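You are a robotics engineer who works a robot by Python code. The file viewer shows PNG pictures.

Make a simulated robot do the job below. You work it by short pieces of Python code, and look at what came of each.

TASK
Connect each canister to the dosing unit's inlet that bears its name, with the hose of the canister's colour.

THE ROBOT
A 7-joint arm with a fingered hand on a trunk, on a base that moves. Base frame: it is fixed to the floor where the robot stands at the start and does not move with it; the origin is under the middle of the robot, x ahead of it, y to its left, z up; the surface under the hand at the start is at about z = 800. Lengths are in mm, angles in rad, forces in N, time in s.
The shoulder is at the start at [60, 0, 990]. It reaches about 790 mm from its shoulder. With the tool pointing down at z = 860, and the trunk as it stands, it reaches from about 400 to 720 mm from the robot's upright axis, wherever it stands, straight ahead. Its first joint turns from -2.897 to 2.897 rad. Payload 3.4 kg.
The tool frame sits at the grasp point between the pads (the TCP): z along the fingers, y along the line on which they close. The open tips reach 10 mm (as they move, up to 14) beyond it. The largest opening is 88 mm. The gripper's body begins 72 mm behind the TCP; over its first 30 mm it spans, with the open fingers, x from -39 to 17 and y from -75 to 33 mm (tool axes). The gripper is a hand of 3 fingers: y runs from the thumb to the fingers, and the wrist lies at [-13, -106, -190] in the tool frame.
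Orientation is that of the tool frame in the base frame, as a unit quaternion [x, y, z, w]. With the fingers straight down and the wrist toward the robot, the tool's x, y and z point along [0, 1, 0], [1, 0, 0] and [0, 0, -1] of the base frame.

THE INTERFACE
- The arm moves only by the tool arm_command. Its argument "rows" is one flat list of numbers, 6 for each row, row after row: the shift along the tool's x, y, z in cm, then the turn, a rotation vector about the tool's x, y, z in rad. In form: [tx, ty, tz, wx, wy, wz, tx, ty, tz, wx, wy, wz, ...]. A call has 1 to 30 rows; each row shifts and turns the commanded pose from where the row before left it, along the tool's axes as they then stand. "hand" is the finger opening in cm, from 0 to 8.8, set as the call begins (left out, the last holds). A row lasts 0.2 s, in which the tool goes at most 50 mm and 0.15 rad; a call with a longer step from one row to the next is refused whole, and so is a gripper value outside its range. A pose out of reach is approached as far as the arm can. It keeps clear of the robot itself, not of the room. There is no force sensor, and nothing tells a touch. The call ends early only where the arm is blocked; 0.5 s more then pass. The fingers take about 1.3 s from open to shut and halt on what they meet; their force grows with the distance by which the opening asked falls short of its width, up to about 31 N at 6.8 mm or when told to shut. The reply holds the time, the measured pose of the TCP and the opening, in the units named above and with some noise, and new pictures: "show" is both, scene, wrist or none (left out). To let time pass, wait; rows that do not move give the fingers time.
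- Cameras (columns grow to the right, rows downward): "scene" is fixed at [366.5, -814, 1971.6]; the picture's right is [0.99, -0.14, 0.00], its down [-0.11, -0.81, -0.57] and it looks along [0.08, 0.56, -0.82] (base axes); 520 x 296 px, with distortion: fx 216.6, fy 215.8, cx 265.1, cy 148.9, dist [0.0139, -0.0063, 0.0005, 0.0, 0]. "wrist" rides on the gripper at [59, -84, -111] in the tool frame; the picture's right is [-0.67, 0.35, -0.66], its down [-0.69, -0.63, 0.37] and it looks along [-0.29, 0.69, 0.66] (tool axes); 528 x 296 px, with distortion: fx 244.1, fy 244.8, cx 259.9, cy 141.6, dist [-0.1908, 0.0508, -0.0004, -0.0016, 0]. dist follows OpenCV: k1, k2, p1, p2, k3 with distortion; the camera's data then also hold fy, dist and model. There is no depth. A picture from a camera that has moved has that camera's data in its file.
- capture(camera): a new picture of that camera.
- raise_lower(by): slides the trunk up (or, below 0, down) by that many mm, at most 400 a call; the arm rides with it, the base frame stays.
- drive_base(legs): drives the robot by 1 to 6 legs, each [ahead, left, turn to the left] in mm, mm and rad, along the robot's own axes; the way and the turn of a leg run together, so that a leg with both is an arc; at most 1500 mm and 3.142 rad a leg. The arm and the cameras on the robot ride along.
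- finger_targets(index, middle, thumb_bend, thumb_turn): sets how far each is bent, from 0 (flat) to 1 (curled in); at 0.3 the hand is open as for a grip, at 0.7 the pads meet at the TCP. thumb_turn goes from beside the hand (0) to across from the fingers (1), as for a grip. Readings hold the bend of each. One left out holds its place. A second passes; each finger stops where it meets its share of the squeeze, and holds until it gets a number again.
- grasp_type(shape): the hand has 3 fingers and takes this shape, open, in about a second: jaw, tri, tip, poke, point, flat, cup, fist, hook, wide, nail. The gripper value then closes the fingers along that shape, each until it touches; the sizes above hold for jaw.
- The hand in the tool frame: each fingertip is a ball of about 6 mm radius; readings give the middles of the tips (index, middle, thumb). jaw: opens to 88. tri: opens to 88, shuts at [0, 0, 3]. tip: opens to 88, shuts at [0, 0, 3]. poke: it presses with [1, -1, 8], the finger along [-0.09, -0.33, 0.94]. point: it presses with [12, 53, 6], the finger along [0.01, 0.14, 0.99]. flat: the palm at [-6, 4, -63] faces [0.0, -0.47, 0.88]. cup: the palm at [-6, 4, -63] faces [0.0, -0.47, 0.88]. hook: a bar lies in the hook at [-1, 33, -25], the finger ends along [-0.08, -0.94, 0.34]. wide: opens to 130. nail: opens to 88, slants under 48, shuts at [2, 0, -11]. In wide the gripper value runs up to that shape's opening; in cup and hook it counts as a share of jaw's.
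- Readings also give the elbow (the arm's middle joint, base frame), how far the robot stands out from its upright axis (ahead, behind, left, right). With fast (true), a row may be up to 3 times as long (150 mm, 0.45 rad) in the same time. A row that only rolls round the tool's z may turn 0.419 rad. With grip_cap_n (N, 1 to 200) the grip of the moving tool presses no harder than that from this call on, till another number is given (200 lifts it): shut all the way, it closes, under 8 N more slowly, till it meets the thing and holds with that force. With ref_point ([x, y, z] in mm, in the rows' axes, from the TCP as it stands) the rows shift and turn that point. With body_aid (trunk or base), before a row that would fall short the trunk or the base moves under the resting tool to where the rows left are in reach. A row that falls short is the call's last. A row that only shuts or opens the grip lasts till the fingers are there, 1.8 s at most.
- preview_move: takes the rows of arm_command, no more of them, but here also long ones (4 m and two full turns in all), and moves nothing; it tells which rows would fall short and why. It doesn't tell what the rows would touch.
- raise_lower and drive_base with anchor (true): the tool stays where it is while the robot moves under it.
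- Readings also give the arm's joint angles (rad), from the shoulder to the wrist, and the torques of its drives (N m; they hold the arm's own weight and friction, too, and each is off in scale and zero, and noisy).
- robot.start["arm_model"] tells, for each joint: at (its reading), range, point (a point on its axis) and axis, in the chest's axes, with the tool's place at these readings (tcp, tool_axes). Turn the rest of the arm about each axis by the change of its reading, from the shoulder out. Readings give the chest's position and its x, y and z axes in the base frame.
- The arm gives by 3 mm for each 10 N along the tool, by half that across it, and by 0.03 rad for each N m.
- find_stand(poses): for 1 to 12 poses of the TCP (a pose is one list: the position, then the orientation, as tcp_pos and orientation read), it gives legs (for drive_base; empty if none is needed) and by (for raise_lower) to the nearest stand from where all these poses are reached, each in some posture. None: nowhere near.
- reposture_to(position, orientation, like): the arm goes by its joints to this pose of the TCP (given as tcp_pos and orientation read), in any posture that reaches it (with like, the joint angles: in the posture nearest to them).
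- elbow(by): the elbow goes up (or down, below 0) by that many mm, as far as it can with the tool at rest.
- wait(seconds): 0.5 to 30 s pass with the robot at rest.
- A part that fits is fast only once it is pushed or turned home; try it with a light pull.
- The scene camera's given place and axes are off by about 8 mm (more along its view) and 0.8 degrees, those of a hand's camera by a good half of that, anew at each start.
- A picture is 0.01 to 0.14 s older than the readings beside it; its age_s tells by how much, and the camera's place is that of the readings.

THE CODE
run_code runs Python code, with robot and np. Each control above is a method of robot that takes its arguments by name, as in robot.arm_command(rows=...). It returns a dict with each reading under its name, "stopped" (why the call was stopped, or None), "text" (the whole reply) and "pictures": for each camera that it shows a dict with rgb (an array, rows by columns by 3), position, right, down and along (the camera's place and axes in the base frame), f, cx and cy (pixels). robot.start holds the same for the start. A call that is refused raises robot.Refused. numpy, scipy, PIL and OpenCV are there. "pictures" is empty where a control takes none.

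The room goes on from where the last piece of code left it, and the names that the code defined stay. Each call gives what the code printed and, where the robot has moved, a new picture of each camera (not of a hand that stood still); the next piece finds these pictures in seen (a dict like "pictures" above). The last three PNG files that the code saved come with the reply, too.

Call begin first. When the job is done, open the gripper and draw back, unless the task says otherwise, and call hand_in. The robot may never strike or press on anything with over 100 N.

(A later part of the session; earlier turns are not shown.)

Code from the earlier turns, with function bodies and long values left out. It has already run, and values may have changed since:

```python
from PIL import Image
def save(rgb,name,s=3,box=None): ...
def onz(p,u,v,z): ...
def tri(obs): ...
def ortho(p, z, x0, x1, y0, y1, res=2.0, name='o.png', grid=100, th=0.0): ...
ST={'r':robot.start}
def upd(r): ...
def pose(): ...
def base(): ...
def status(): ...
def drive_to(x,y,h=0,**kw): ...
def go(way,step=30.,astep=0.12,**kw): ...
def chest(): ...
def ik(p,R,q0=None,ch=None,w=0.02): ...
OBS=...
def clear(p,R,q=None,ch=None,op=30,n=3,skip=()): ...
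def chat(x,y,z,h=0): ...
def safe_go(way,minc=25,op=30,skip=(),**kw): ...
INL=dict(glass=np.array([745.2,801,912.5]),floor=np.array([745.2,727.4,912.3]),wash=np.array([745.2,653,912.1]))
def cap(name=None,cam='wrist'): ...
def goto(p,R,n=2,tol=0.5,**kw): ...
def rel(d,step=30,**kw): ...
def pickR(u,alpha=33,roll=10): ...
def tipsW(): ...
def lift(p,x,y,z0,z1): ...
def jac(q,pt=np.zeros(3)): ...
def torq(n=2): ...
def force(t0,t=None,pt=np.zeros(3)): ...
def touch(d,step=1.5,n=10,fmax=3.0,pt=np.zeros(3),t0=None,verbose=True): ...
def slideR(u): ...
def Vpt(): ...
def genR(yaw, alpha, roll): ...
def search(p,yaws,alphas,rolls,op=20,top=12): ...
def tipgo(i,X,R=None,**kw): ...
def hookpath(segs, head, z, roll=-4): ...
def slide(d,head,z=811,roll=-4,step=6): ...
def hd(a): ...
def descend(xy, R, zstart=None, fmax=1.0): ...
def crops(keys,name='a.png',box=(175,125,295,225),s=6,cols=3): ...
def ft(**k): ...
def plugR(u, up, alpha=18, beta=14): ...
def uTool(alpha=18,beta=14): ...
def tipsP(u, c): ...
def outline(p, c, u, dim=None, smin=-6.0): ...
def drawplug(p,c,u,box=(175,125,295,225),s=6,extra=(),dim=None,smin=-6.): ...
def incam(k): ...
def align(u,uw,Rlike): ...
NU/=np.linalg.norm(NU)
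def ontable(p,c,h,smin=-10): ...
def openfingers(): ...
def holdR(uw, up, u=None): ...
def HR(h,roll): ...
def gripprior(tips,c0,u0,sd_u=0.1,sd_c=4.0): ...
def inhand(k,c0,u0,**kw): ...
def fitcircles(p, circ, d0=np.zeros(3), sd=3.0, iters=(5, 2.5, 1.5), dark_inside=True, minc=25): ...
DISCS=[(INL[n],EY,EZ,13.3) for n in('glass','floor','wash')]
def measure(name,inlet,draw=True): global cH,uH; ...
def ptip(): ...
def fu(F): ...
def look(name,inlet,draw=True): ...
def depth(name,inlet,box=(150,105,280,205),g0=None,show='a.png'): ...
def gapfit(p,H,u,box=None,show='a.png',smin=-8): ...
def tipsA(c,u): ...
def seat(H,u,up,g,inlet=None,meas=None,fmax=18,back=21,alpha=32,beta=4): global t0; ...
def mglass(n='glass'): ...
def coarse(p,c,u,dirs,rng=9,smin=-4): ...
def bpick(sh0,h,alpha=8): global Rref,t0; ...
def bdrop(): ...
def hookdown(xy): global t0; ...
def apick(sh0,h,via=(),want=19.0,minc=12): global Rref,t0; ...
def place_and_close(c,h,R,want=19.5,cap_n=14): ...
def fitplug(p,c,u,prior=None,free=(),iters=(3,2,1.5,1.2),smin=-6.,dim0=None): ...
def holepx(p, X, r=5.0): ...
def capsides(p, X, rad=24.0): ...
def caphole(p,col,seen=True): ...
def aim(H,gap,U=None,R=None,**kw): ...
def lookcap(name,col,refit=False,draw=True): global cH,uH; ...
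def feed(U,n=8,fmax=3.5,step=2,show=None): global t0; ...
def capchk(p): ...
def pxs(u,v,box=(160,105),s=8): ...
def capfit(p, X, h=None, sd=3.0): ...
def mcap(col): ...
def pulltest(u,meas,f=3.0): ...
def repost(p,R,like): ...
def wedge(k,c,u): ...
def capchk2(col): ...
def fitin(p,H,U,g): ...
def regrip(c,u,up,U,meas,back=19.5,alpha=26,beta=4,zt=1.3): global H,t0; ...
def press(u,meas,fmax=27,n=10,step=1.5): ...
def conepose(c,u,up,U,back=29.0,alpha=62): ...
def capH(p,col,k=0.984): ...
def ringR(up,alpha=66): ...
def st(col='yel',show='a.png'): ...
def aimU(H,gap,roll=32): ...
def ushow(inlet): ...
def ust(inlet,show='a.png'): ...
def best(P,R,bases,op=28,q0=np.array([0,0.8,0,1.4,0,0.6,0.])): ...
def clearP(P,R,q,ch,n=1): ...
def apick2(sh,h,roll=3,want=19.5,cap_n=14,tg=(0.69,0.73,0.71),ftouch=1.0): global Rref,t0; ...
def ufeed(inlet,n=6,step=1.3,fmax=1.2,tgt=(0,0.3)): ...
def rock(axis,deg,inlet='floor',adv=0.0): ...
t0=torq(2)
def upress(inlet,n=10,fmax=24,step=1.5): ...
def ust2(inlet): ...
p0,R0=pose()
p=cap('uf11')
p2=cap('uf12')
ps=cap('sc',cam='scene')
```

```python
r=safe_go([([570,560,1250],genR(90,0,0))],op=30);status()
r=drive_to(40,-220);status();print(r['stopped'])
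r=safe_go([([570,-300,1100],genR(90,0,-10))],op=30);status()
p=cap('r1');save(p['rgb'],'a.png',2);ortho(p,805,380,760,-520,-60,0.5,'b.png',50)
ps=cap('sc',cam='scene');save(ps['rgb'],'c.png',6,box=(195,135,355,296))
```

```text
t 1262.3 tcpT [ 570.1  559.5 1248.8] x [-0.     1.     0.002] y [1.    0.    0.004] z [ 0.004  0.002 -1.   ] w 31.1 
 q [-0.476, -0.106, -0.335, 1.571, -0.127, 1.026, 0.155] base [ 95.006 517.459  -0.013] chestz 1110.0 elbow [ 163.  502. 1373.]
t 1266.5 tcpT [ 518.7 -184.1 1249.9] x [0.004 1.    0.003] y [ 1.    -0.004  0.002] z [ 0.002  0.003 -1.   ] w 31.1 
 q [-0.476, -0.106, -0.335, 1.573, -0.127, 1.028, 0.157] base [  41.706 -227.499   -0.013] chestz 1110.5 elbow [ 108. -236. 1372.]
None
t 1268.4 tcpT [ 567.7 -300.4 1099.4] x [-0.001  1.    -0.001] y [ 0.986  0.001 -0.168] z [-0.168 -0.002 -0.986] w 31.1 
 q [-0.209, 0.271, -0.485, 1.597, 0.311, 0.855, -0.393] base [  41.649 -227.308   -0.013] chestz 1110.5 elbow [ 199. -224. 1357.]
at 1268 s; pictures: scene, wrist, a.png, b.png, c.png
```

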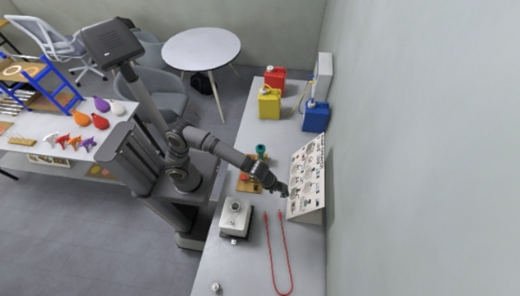

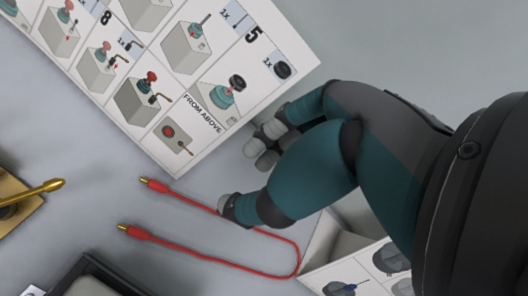

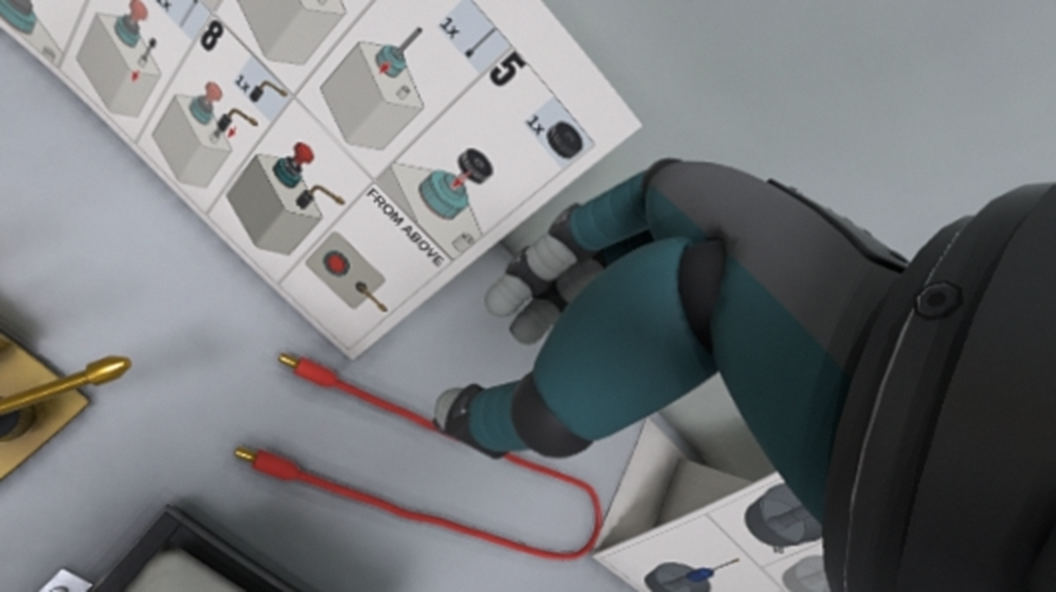

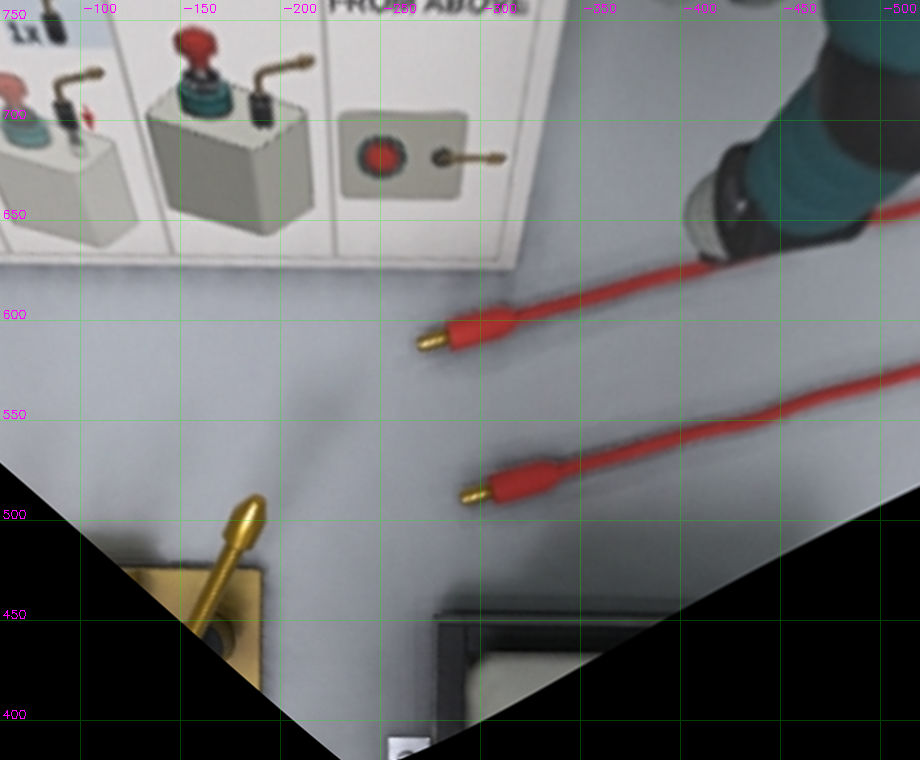

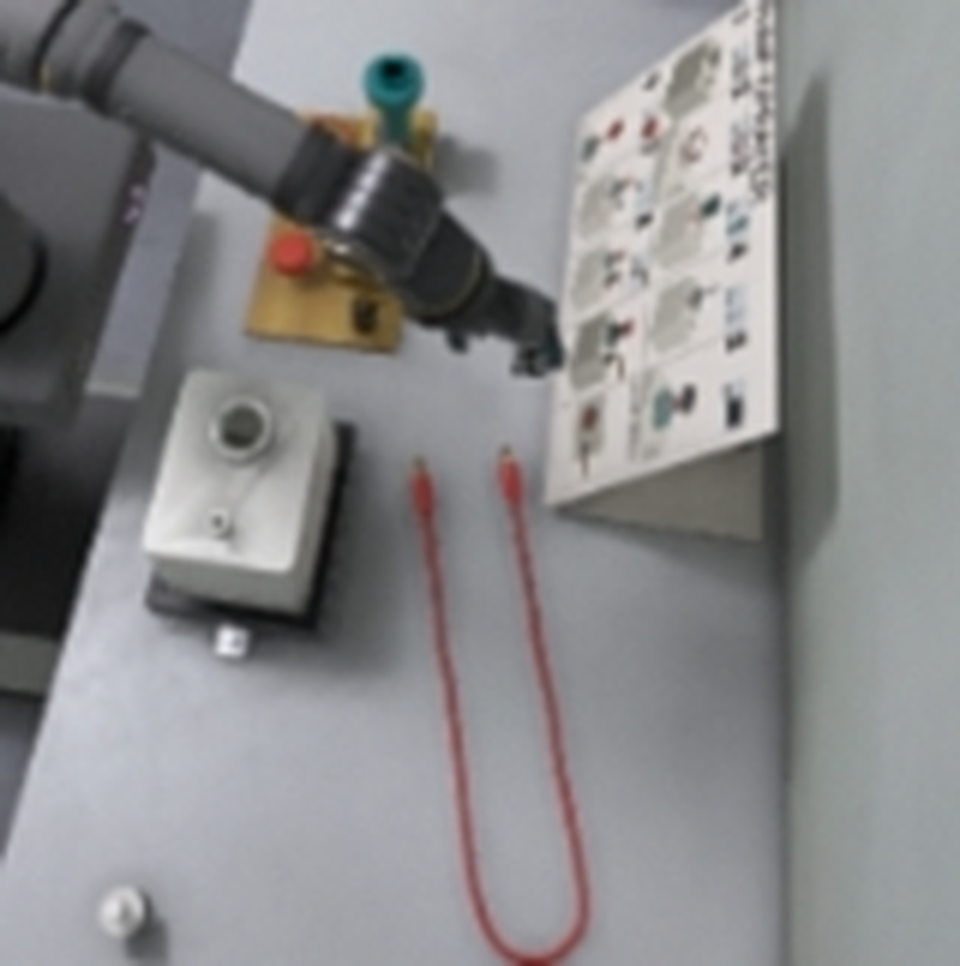

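```python
r=safe_go([([500,-400,1180],genR(150,0,-25))],op=30);status();pa=cap('r2')
r=safe_go([([520,-200,1180],genR(200,0,-25))],op=30) ;status();pb=cap('r3')
save(pa['rgb'],'a.png',2); save(pb['rgb'],'b.png',2)
```

```text
t 1270.8 tcpT [ 500.9 -398.2 1179.7] x [-0.867  0.498  0.008] y [ 0.448  0.787 -0.424] z [-0.217 -0.364 -0.906] w 31.1 
 q [0.204, 0.466, -0.365, 1.021, 0.372, 1.684, -1.552] base [  41.649 -227.308   -0.013] chestz 1110.5 elbow [ 241. -274. 1327.]
t 1273.0 tcpT [ 523.6 -204.4 1181.4] x [-0.941 -0.338  0.001] y [-0.305  0.85  -0.429] z [ 0.144 -0.404 -0.903] w 31.1 
 q [-0.112, 0.407, -0.099, 1.079, 0.234, 1.723, -1.88] base [  41.649 -227.308   -0.013] chestz 1110.5 elbow [ 233. -220. 1337.]
at 1273 s; pictures: scene, wrist, a.png, b.png
```

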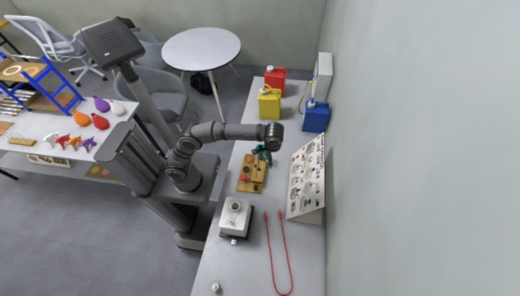

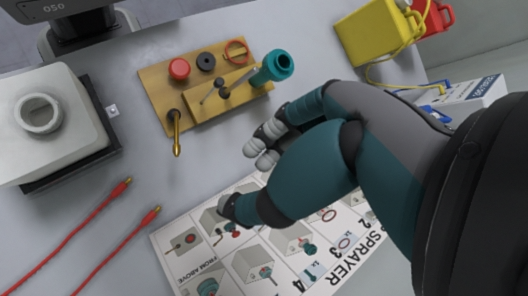

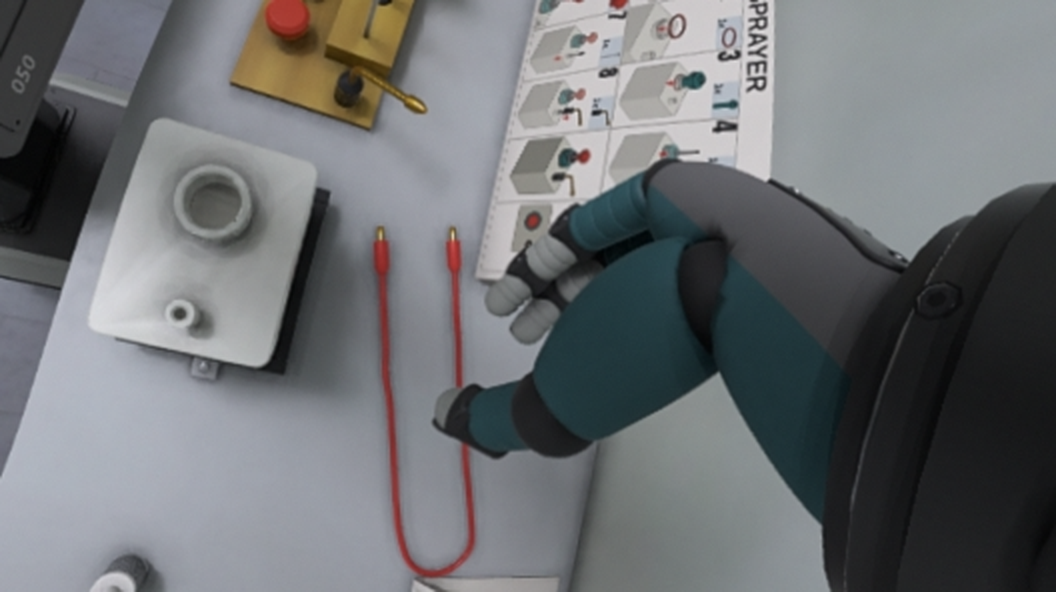

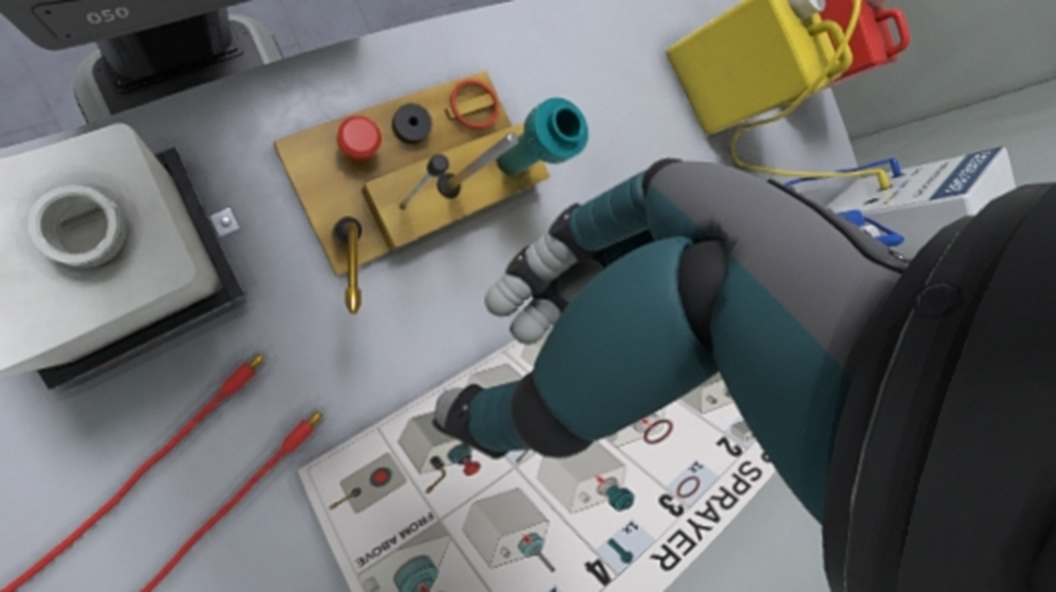

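```python
print('neck',tri([(pa,213/2,203/2),(pb,73/2,226/2)]))
print('corner far right',tri([(pa,313/2,166/2),(pb,214/2,286/2)]))
print('corner near',tri([(pa,158/2,121/2),(pb,127/2,125/2)]))
print('nozzle tip',tri([(pa,426/2,110/2),(pb,353/2,313/2)]))
print('nozzle knee',tri([(pa,360/2,69/2),(pb,353/2,234/2)]))
print('card corner',tri([(pa,475/2,278/2),(pb,298/2,470/2)]))
print('plugA tip',tri([(pa,452/2,227/2),(pb,323/2,413/2)]),'plugB tip',tri([(pa,380/2,227/2),(pb,263/2,356/2)]))
for z in (960,980): print(z,[onz(pa,u_/2,v_/2,z).round(0) for u_,v_ in [(316,165),(268,366),(88,328),(155,118),(182,313)]])
print('card2',onz(pa,413/2,581/2,802),'bend',onz(pa,435/2,573/2,804),'knob',onz(pa,132/2,572/2,802))
```

```text
neck (array([ 378.645, -340.805,  973.208]), [[-0.2, -0.1], [0.0, 0.2]])
corner far right (array([ 438.212, -285.297,  925.42 ]), [[3.3, 1.8], [-1.1, -3.8]])
corner near (array([ 321.053, -290.56 ,  947.236]), [[-0.5, -0.3], [0.1, 0.5]])
nozzle tip (array([ 508.649, -204.64 ,  921.936]), [[-0.0, -0.0], [0.0, 0.0]])
nozzle knee (array([ 447.754, -168.225,  880.969]), [[0.9, 0.6], [-0.2, -1.1]])
card corner (array([ 629.163, -315.876,  798.146]), [[-0.2, -0.1], [0.0, 0.2]])
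plugA tip (array([ 591.517, -265.699,  794.931]), [[0.1, 0.0], [-0.0, -0.1]]) plugB tip (array([ 512.239, -288.902,  798.764]), [[-0.1, -0.1], [0.0, 0.2]])
960 [array([ 435., -293.,  960.]), array([ 437., -436.,  960.]), array([ 322., -435.,  960.]), array([ 323., -293.,  960.]), array([ 376., -414.,  960.])]
980 [array([ 436., -299.,  980.]), array([ 437., -434.,  980.]), array([ 329., -434.,  980.]), array([ 330., -299.,  980.]), array([ 380., -413.,  980.])]
card2 [ 623.695 -660.971  802.   ] bend [ 646.828 -650.294  804.   ] knob [ 349.49  -664.946  802.   ]
at 1273 s; pictures: none, as the robot has not moved
```

```python
OBS['tank']=(np.array([316,-442,800]),np.array([442,-285,957]));OBS['neck']=(np.array([351,-425,950]),np.array([407,-313,987]));OBS['tankfoot']=(np.array([305,-460,800]),np.array([456,-275,835]))
OBS['nozzle']=(np.array([420,-214,800]),np.array([514,-150,938]))
OBS['card']=([628,-320,800],[850,104,825]);OBS['card1']=([641,-320,825],[850,104,850]);OBS['card2']=([654,-320,850],[850,104,920]);OBS['card3']=([692,-320,920],[850,104,990])
shA=np.array([593,-284,807.7]);hA=104
Ra=plugR(hd(hA),[0,0,1],16,14);P=np.r_[shA[:2]-hd(hA)[:2]*19.5,811]
for b in ((42,-227),(60,-150),(60,-300),(60,-400),(90,-227)):
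    ch=chat(b[0],b[1],1110);q,e=ik(P,Ra,np.array([0,0.9,0,1.5,0,0.7,-0.8]),ch);print(b,round(e,1),q.round(2),clear(P,Ra,q,ch,30,5,('table',)))
```

```text
(42, -227) 0.0 [ 0.87  1.19  0.63  1.44  0.36  0.5  -1.34] [(-3, 'card', 'fi'), (-3, 'card1', 'fi'), (10, 'card2', 'kn'), (18, 'tank', 'fore'), (21, 'neck', 'fore')]
(60, -150) 0.0 [ 0.92  1.2   0.51  1.3   0.45  0.7  -1.47] [(-3, 'card', 'fi'), (-3, 'card1', 'fi'), (10, 'card2', 'kn'), (18, 'tank', 'fore'), (22, 'neck', 'fore')]
(60, -300) 0.0 [ 0.89  1.17  0.77  1.67  0.17  0.27 -1.15] [(-3, 'card', 'fi'), (-3, 'card1', 'fi'), (10, 'card2', 'kn'), (21, 'tank', 'fore'), (25, 'neck', 'fore')]
(60, -400) 0.0 [ 0.68  1.15  0.78  1.75  0.05  0.07 -0.86] [(-3, 'card', 'fi'), (-3, 'card1', 'fi'), (10, 'card2', 'kn'), (25, 'tank', 'fore'), (32, 'neck', 'fore')]
(90, -227) 0.0 [ 1.06  1.15  0.73  1.68  0.26  0.4  -1.35] [(-3, 'card', 'fi'), (-3, 'card1', 'fi'), (10, 'card2', 'kn'), (22, 'tank', 'fore'), (24, 'neck', 'fore')]
at 1273 s; pictures: none, as the robot has not moved
```

```python
way=[([570,-290,1120],genR(140,8,-5)),([585,-300,980],Ra),(np.r_[P[:2]+[-8,0],860],Ra)]
for w in way:
    r=safe_go([w],op=30,minc=8,step=25,skip=('table',))
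    if r is None: break
status();print(clear(*pose(),ST['r']['joint angles'],op=30,skip=('table',)))
openfingers();p=cap('pk');sh,h=ontable(p,shA,hA,smin=-12)
Image.fromarray(drawplug(p,sh,hd(h),smin=-24,box=(150,110,280,220),s=7)).save('a.png');ortho(p,803,540,680,-360,-180,0.25,'b.png',20);
```

```text
t 1278.7 tcpT [ 589.1 -301.   859.5] x [-0.457  0.848  0.268] y [0.887 0.456 0.067] z [-0.065  0.268 -0.961] w 31.1 
 q [0.309, 0.908, -0.127, 1.534, 1.251, 0.84, -1.731] base [  41.649 -227.308   -0.013] chestz 1111.6 elbow [ 312. -303. 1246.]
[(18, 'card2', 'fi'), (26, 'card1', 'fi'), (33, 'tank', 'cam')]
{'index': 0.54, 'middle': 0.57, 'thumb_bend': 0.56, 'thumb_turn': 0.96} -> [0.54, 0.56, 0.56, 0.98] [[4.8, 22.8, 3.0], [-9.4, 20.7, 3.1], [4.6, -22.3, 3.3]] 30.4
shoulder [ 590.5 -282.1  807.7] heading 105.5 rms 0.14
at 1280 s; pictures: scene, wrist, a.png, b.png
```

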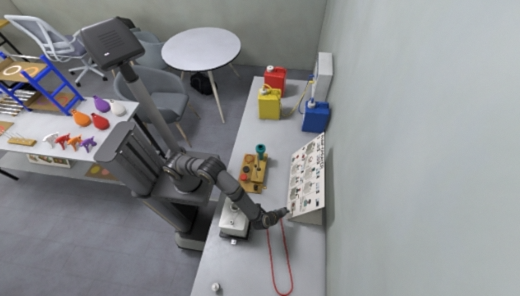

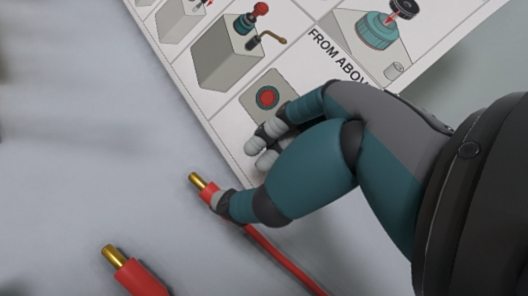

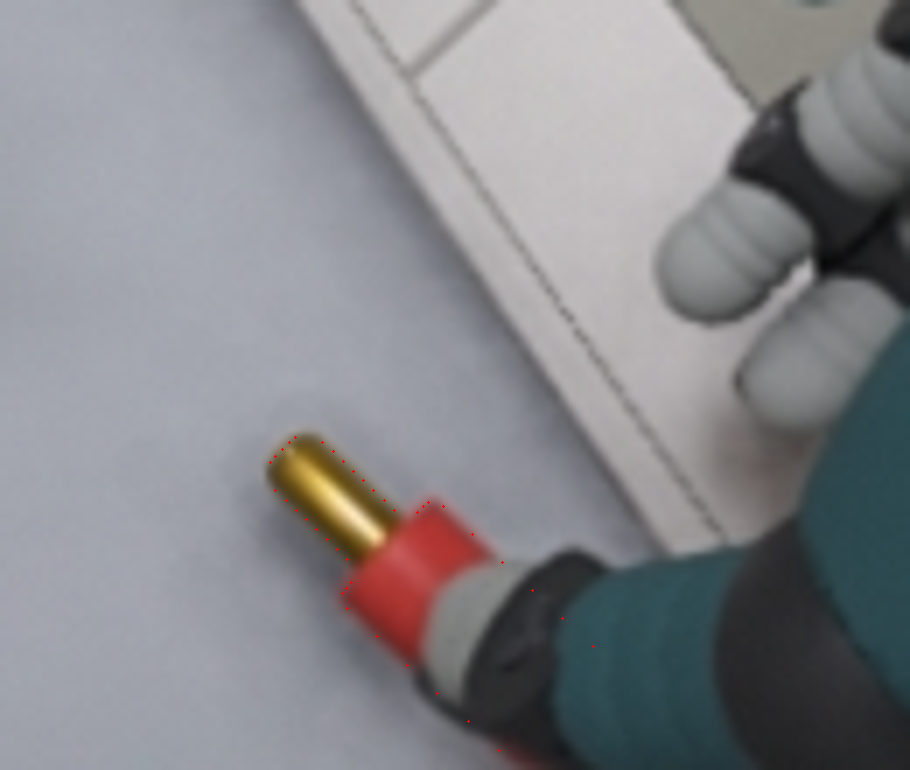

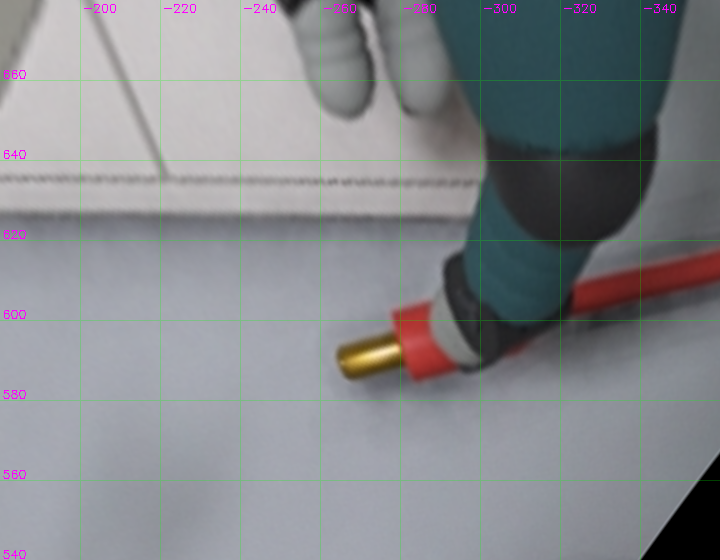

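```python
ft(index=0.57,middle=0.60,thumb_bend=0.56)
cH,uH=apick2(sh,h,roll=3);status();print(clear(*pose(),ST['r']['joint angles'],op=15,skip=('table',)))
```

```text
{'index': 0.57, 'middle': 0.6, 'thumb_bend': 0.56} -> [0.56, 0.6, 0.56, 0.98] [[5.2, 20.4, 2.8], [-9.4, 17.7, 3.8], [4.6, -22.3, 3.3]] 28.9
0 [ 595.4 -301.1  815.3] F [ 0. -0. -0.] w 28.9 tipz [816.5 811.5 810.5]
1 [ 594.4 -299.7  812.9] F [ 0.1 -0.1  0. ] w 28.9 tipz [814.1 809.1 808.1]
2 [ 595.1 -300.7  812.6] F [-0.1  0.3  0.9] w 29.7 tipz [813.8 809.6 809.4]
shoulder [ 590.3 -283.3  807.7] heading 105.7 rms 0.23
along err -1.1 side -0.9 tcp z 812.0
{'index': 0.6, 'middle': 0.63, 'thumb_bend': 0.62} -> [0.61, 0.63, 0.61, 0.98] [[5.0, 16.1, 3.6], [-8.7, 13.4, 4.2], [4.7, -17.5, 3.4]] 18.3
0 [ 595.6 -299.2  813.2] F [ 0.1 -0.  -0. ] w 18.3 tipz [813.1 808.6 808.9]
1 [ 596.3 -299.7  811.4] F [ 0.   0.1 -0.2] w 18.3 tipz [811.3 806.8 807.1]
2 [ 595.3 -300.1  811.9] F [-0.2  0.2  0.7] w 18.2 tipz [811.8 807.3 808.8]
3 [ 594.9 -299.8  812.3] F [ 1.2 -0.5  1.7] w 16.9 tipz [812.2 808.6 808.7]
[[ -7.8  14.4 812.2]
 [-21.1  15.6 808.6]
 [-16.1 -14.7 808.7]]
{'index': 0.69, 'middle': 0.73, 'thumb_bend': 0.71} -> [0.63, 0.7, 0.7, 0.99] [[5.4, 12.3, 3.8], [-10.0, 6.6, 1.2], [4.8, -12.0, 4.1]] 9.3
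shoulder [ 589.1 -283.7  807.7] heading 103.0 rms 0.23
[[ -7.8  12.7 810.5]
 [-24.2  11.8 808.3]
 [-14.9 -10.2 807. ]]
in hand: shoulder [13.3  2.4  9.5] u [0.892 0.247 0.378] tip [27.6  6.4 15.5] rms 0.15 fingers s [ -6.8 -22.4 -14.3] d [12.1 11.7 11.8] r 3.74 7.64
wedge 0.2
in hand: shoulder [13.3  2.4  9.5] u [0.892 0.247 0.38 ] tip [27.5  6.4 15.5] rms 0.15 fingers s [ -6.7 -22.3 -14.3] d [12.1 11.7 11.8] r 3.76 7.63
[[5.4, 12.3, 3.8], [-10.5, 7.8, 3.0], [3.6, -12.5, 4.3]] 9.4 wedge 0.2
t 1308.2 tcpT [ 597.  -299.1  823.4] x [-0.498  0.829  0.253] y [0.867 0.483 0.123] z [-0.02   0.281 -0.96 ] w 9.4 
 q [0.347, 1.031, -0.087, 1.468, 1.34, 0.838, -1.888] base [  41.649 -227.308   -0.013] chestz 1111.6 elbow [ 325. -317. 1213.]
[(2, 'card1', 'fi'), (11, 'card', 'fi'), (14, 'card2', 'kn')]
at 1308 s; pictures: scene, wrist, a.png
```

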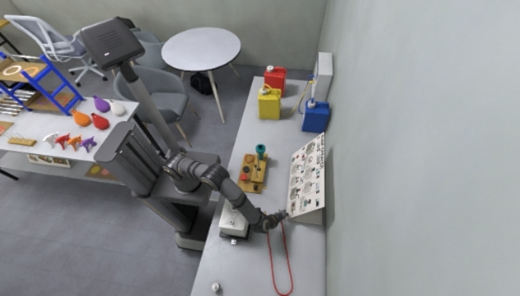

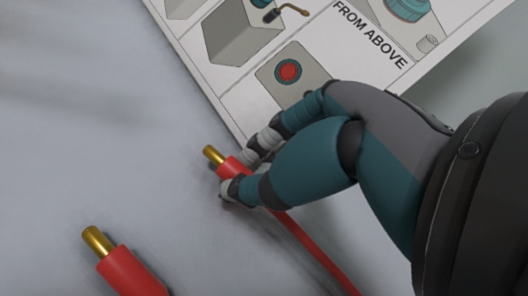

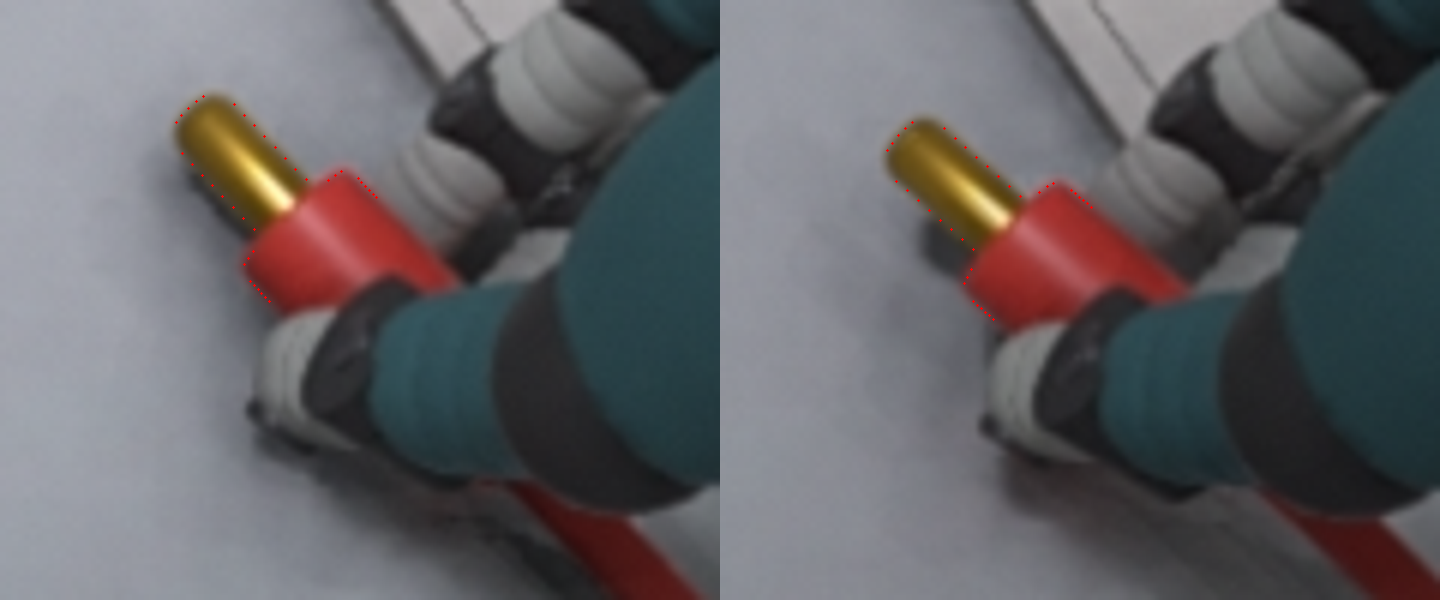

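```python
p0,R0=pose();go([([588,-296,860],None)],step=12)
r=safe_go([([595,-270,970],HR(95,0))],op=15,minc=8,step=18,astep=0.08,skip=('table',));status()
p0,R0=pose();q=ST['r']['joint angles'];cp,cR=chest()
print([clear(p0+[0,dy,0],R0,q,(cp+[0,dy,0],cR),op=15,n=1)[0] for dy in range(0,560,40)])
```

```text
t 1311.6 tcpT [ 597.1 -271.   970.8] x [-0.349  0.863  0.365] y [0.937 0.335 0.103] z [-0.034  0.378 -0.925] w 9.4 
 q [0.255, 0.623, -0.141, 1.648, 1.204, 0.88, -1.424] base [  41.649 -227.308   -0.013] chestz 1111.6 elbow [ 271. -282. 1302.]
[(51, 'card3', 'fi'), (51, 'card3', 'fi'), (51, 'card3', 'fi'), (51, 'card3', 'fi'), (51, 'card3', 'fi'), (51, 'card3', 'fi'), (51, 'card3', 'fi'), (51, 'card3', 'fi'), (51, 'card3', 'fi'), (51, 'card3', 'fi'), (56, 'card3', 'fi'), (72, 'card3', 'body2'), (90, 'card3', 'body2'), (68, 'blue', 'fi')]
at 1312 s; pictures: scene, wrist
```

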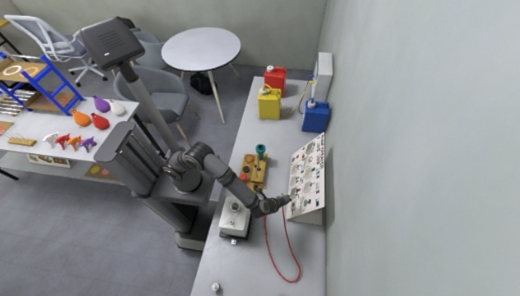

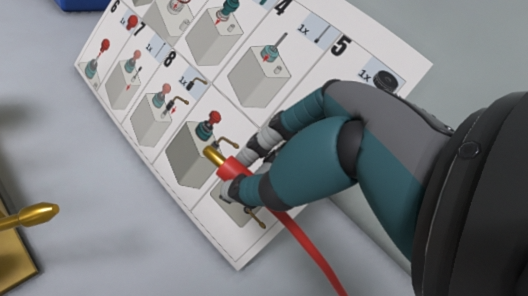

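```python
r=safe_go([([570,-265,990],HR(92,-4))],op=15,minc=15,step=18,astep=0.08)
p0,R0=pose();q=ST['r']['joint angles'];cp,cR=chest()
print(min([clear(p0+[0,dy,0],R0,q,(cp+[0,dy,0],cR),op=15,n=1)[0] for dy in range(0,500,20)]))
t0=torq(2);ims=[]
for y in (-80,70,220):
    r=drive_to(45,y);print(base(),force(t0,torq(1)).round(1),ST['r']['width'],r['stopped'])
    ps=cap('sc',cam='scene');ims.append(np.array(Image.fromarray(ps['rgb']).crop((220,90,340,296)).resize((480,824),Image.LANCZOS)))
    if np.linalg.norm(force(t0,torq(1)))>2.5: break
Image.fromarray(np.hstack(ims)).save('a.png');status()
```

```text
(62, 'rods', 'thb')
[ 38.66  -74.816   0.004] [ 0.1  0.  -0. ] 9.4 None
[46.085 69.592  0.001] [-0.2 -0.1  0.2] 9.4 None
[ 45.689 219.304  -0.002] [-0.2 -0.1  0.3] 9.4 None
t 1321.6 tcpT [574.9 190.9 989.8] x [-0.328  0.879  0.345] y [0.944 0.289 0.161] z [ 0.042  0.378 -0.925] w 9.4 
 q [0.283, 0.449, -0.117, 1.88, 1.314, 0.808, -1.555] base [ 45.689 219.304  -0.002] chestz 1111.2 elbow [ 242.  181. 1330.]
at 1322 s; pictures: scene, wrist, a.png
```

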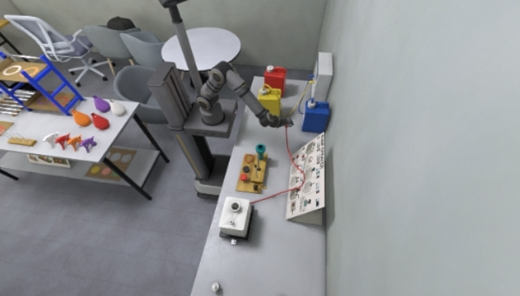

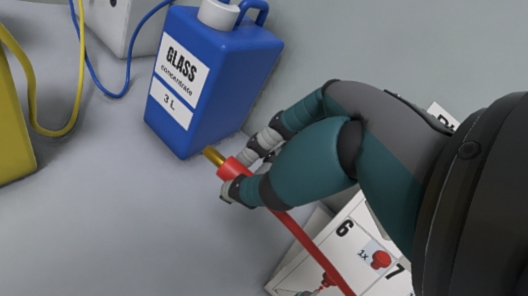

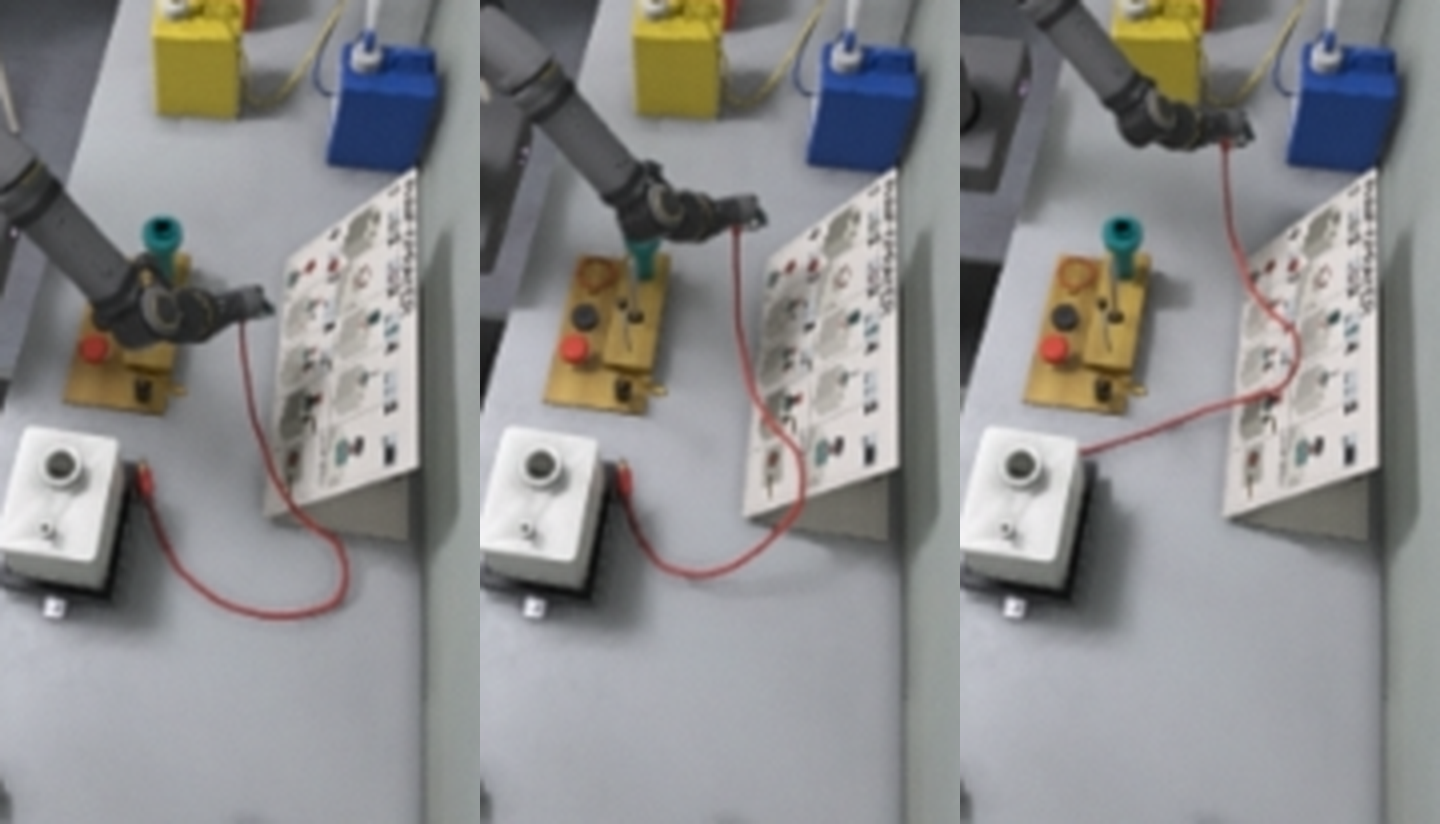

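```python
def scn(box=(220,90,340,250),s=5): 
    ps=cap('sc',cam='scene');return np.array(Image.fromarray(ps['rgb']).crop(box).resize(((box[2]-box[0])*s,(box[3]-box[1])*s),Image.LANCZOS))
ims=[]
for P_ in ([590,250,1000],[605,310,1040],[608,370,1075]):
    r=safe_go([(P_,HR(90,0))],op=15,minc=15,step=12,astep=0.08);ims.append(scn())
    if r is None: break
Image.fromarray(np.hstack(ims)).save('a.png');status()
```

```text
t 1326.9 tcpT [ 608.9  368.7 1075.6] x [-0.267  0.892  0.366] y [0.964 0.249 0.096] z [-0.006  0.378 -0.926] w 9.5 
 q [-0.155, 0.318, -0.084, 1.73, 0.927, 0.559, -0.731] base [ 45.689 219.304  -0.002] chestz 1111.2 elbow [ 220.  237. 1346.]
at 1327 s; pictures: scene, wrist, a.png
```

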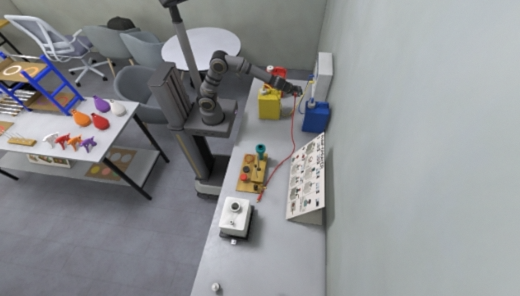

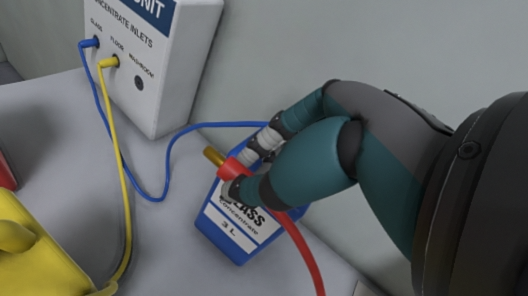

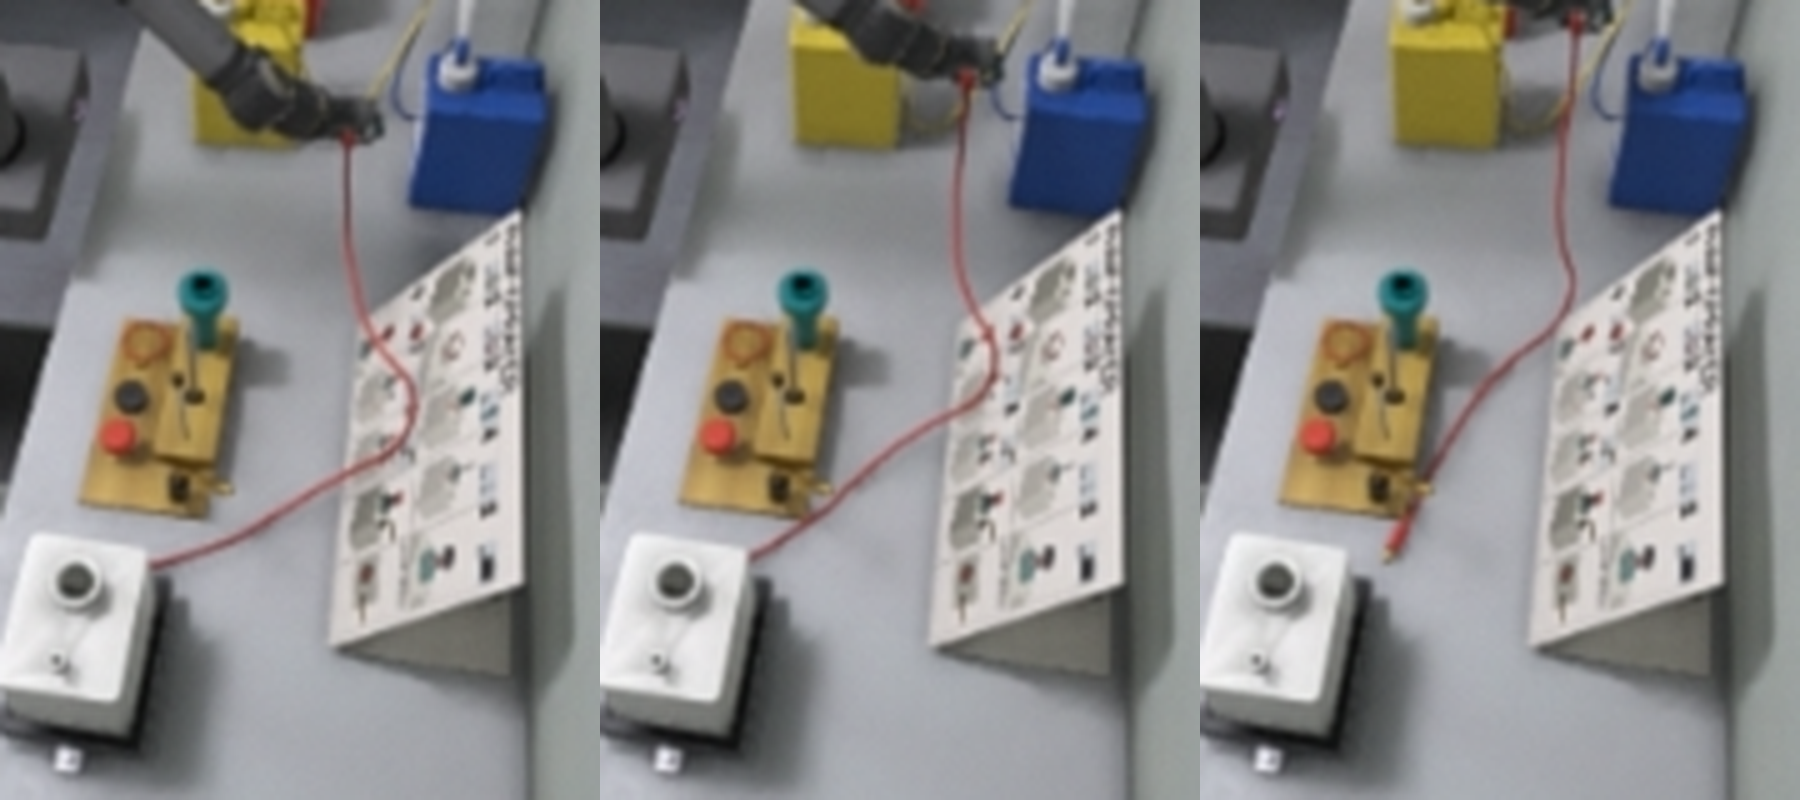

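```python
ims=[];t0=torq(2)
for y in (270,330,420):
    r=drive_to(60,y);F=force(t0,torq(1));print(base(),F.round(1),ST['r']['width'],pose()[0],clear(*pose(),ST['r']['joint angles'],op=15,n=2));ims.append(scn((220,60,340,220)))
    if np.linalg.norm(F)>1.8: break
Image.fromarray(np.hstack(ims)).save('a.png')
```

```text
[ 62.101 278.157   0.   ] [-0.1 -0.2  0.1] 9.5 [ 622.586  419.602 1075.2  ] [(26, 'bluetop', 'fi'), (83, 'yelarch', 'thb')]
[ 58.888 326.838   0.001] [ 0.1  0.1 -0. ] 9.5 [ 620.224  469.995 1075.2  ] [(50, 'bluetop', 'fi'), (72, 'yelarch', 'thb')]
[ 58.586 420.066  -0.005] [ 0.   0.2 -0.1] 9.5 [ 621.497  562.123 1074.8  ] [(78, 'yelarch', 'cuff'), (85, 'unit', 'fi')]
at 1334 s; pictures: scene, wrist, a.png
```

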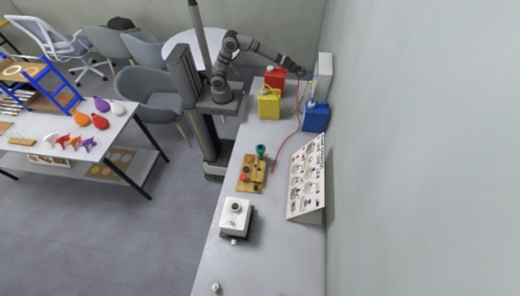

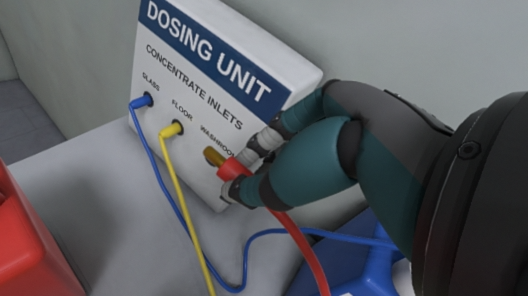

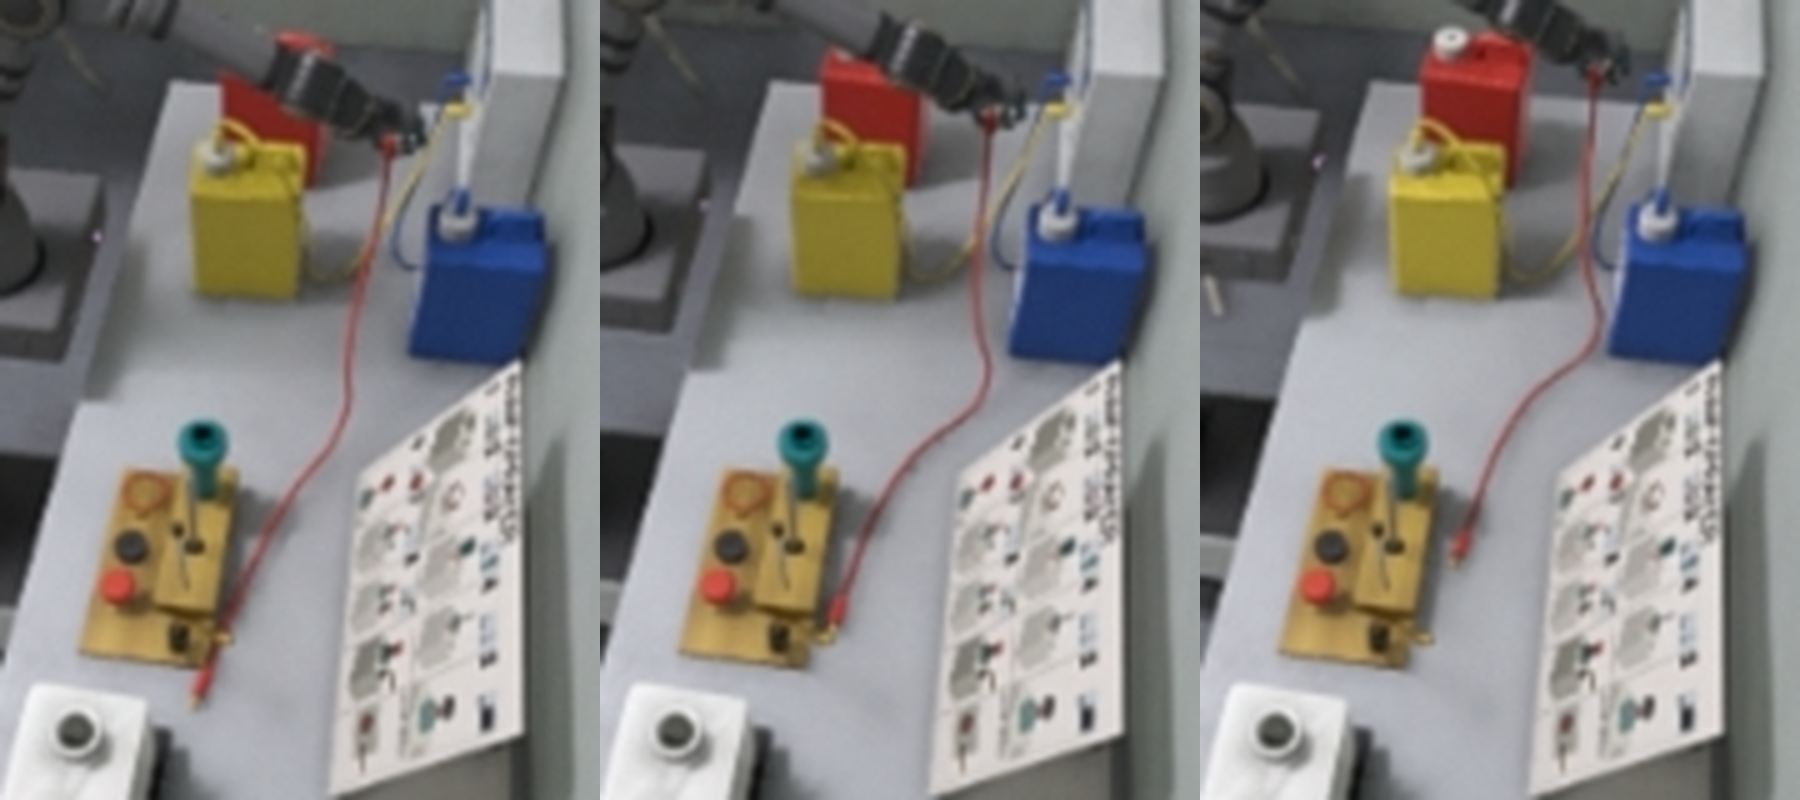

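```python
ims=[]
r=drive_to(90,515);print(base(),pose()[0],clear(*pose(),ST['r']['joint angles'],op=15,n=2));ims.append(scn((220,40,340,200)))
for P_ in ([620,680,1190],[610,700,1280]):
    r=safe_go([(P_,HR(80,0))],op=15,minc=15,step=14,astep=0.08);ims.append(scn((220,40,340,200)))
    if r is None: break
Image.fromarray(np.hstack(ims)).save('a.png');status()
```

```text
[ 89.097 517.696   0.002] [ 651.871  661.277 1076.   ] [(51, 'unit', 'fi'), (112, 'redtop', 'th')]
t 1339.9 tcpT [ 610.2  700.5 1281.5] x [-0.109  0.922  0.371] y [0.992 0.076 0.102] z [ 0.066  0.379 -0.923] w 9.8 
 q [-0.398, 0.07, -0.152, 1.379, 0.237, 0.894, 0.222] base [ 89.029 517.572   0.002] chestz 1111.4 elbow [ 198.  528. 1370.]
at 1340 s; pictures: scene, wrist, a.png
```

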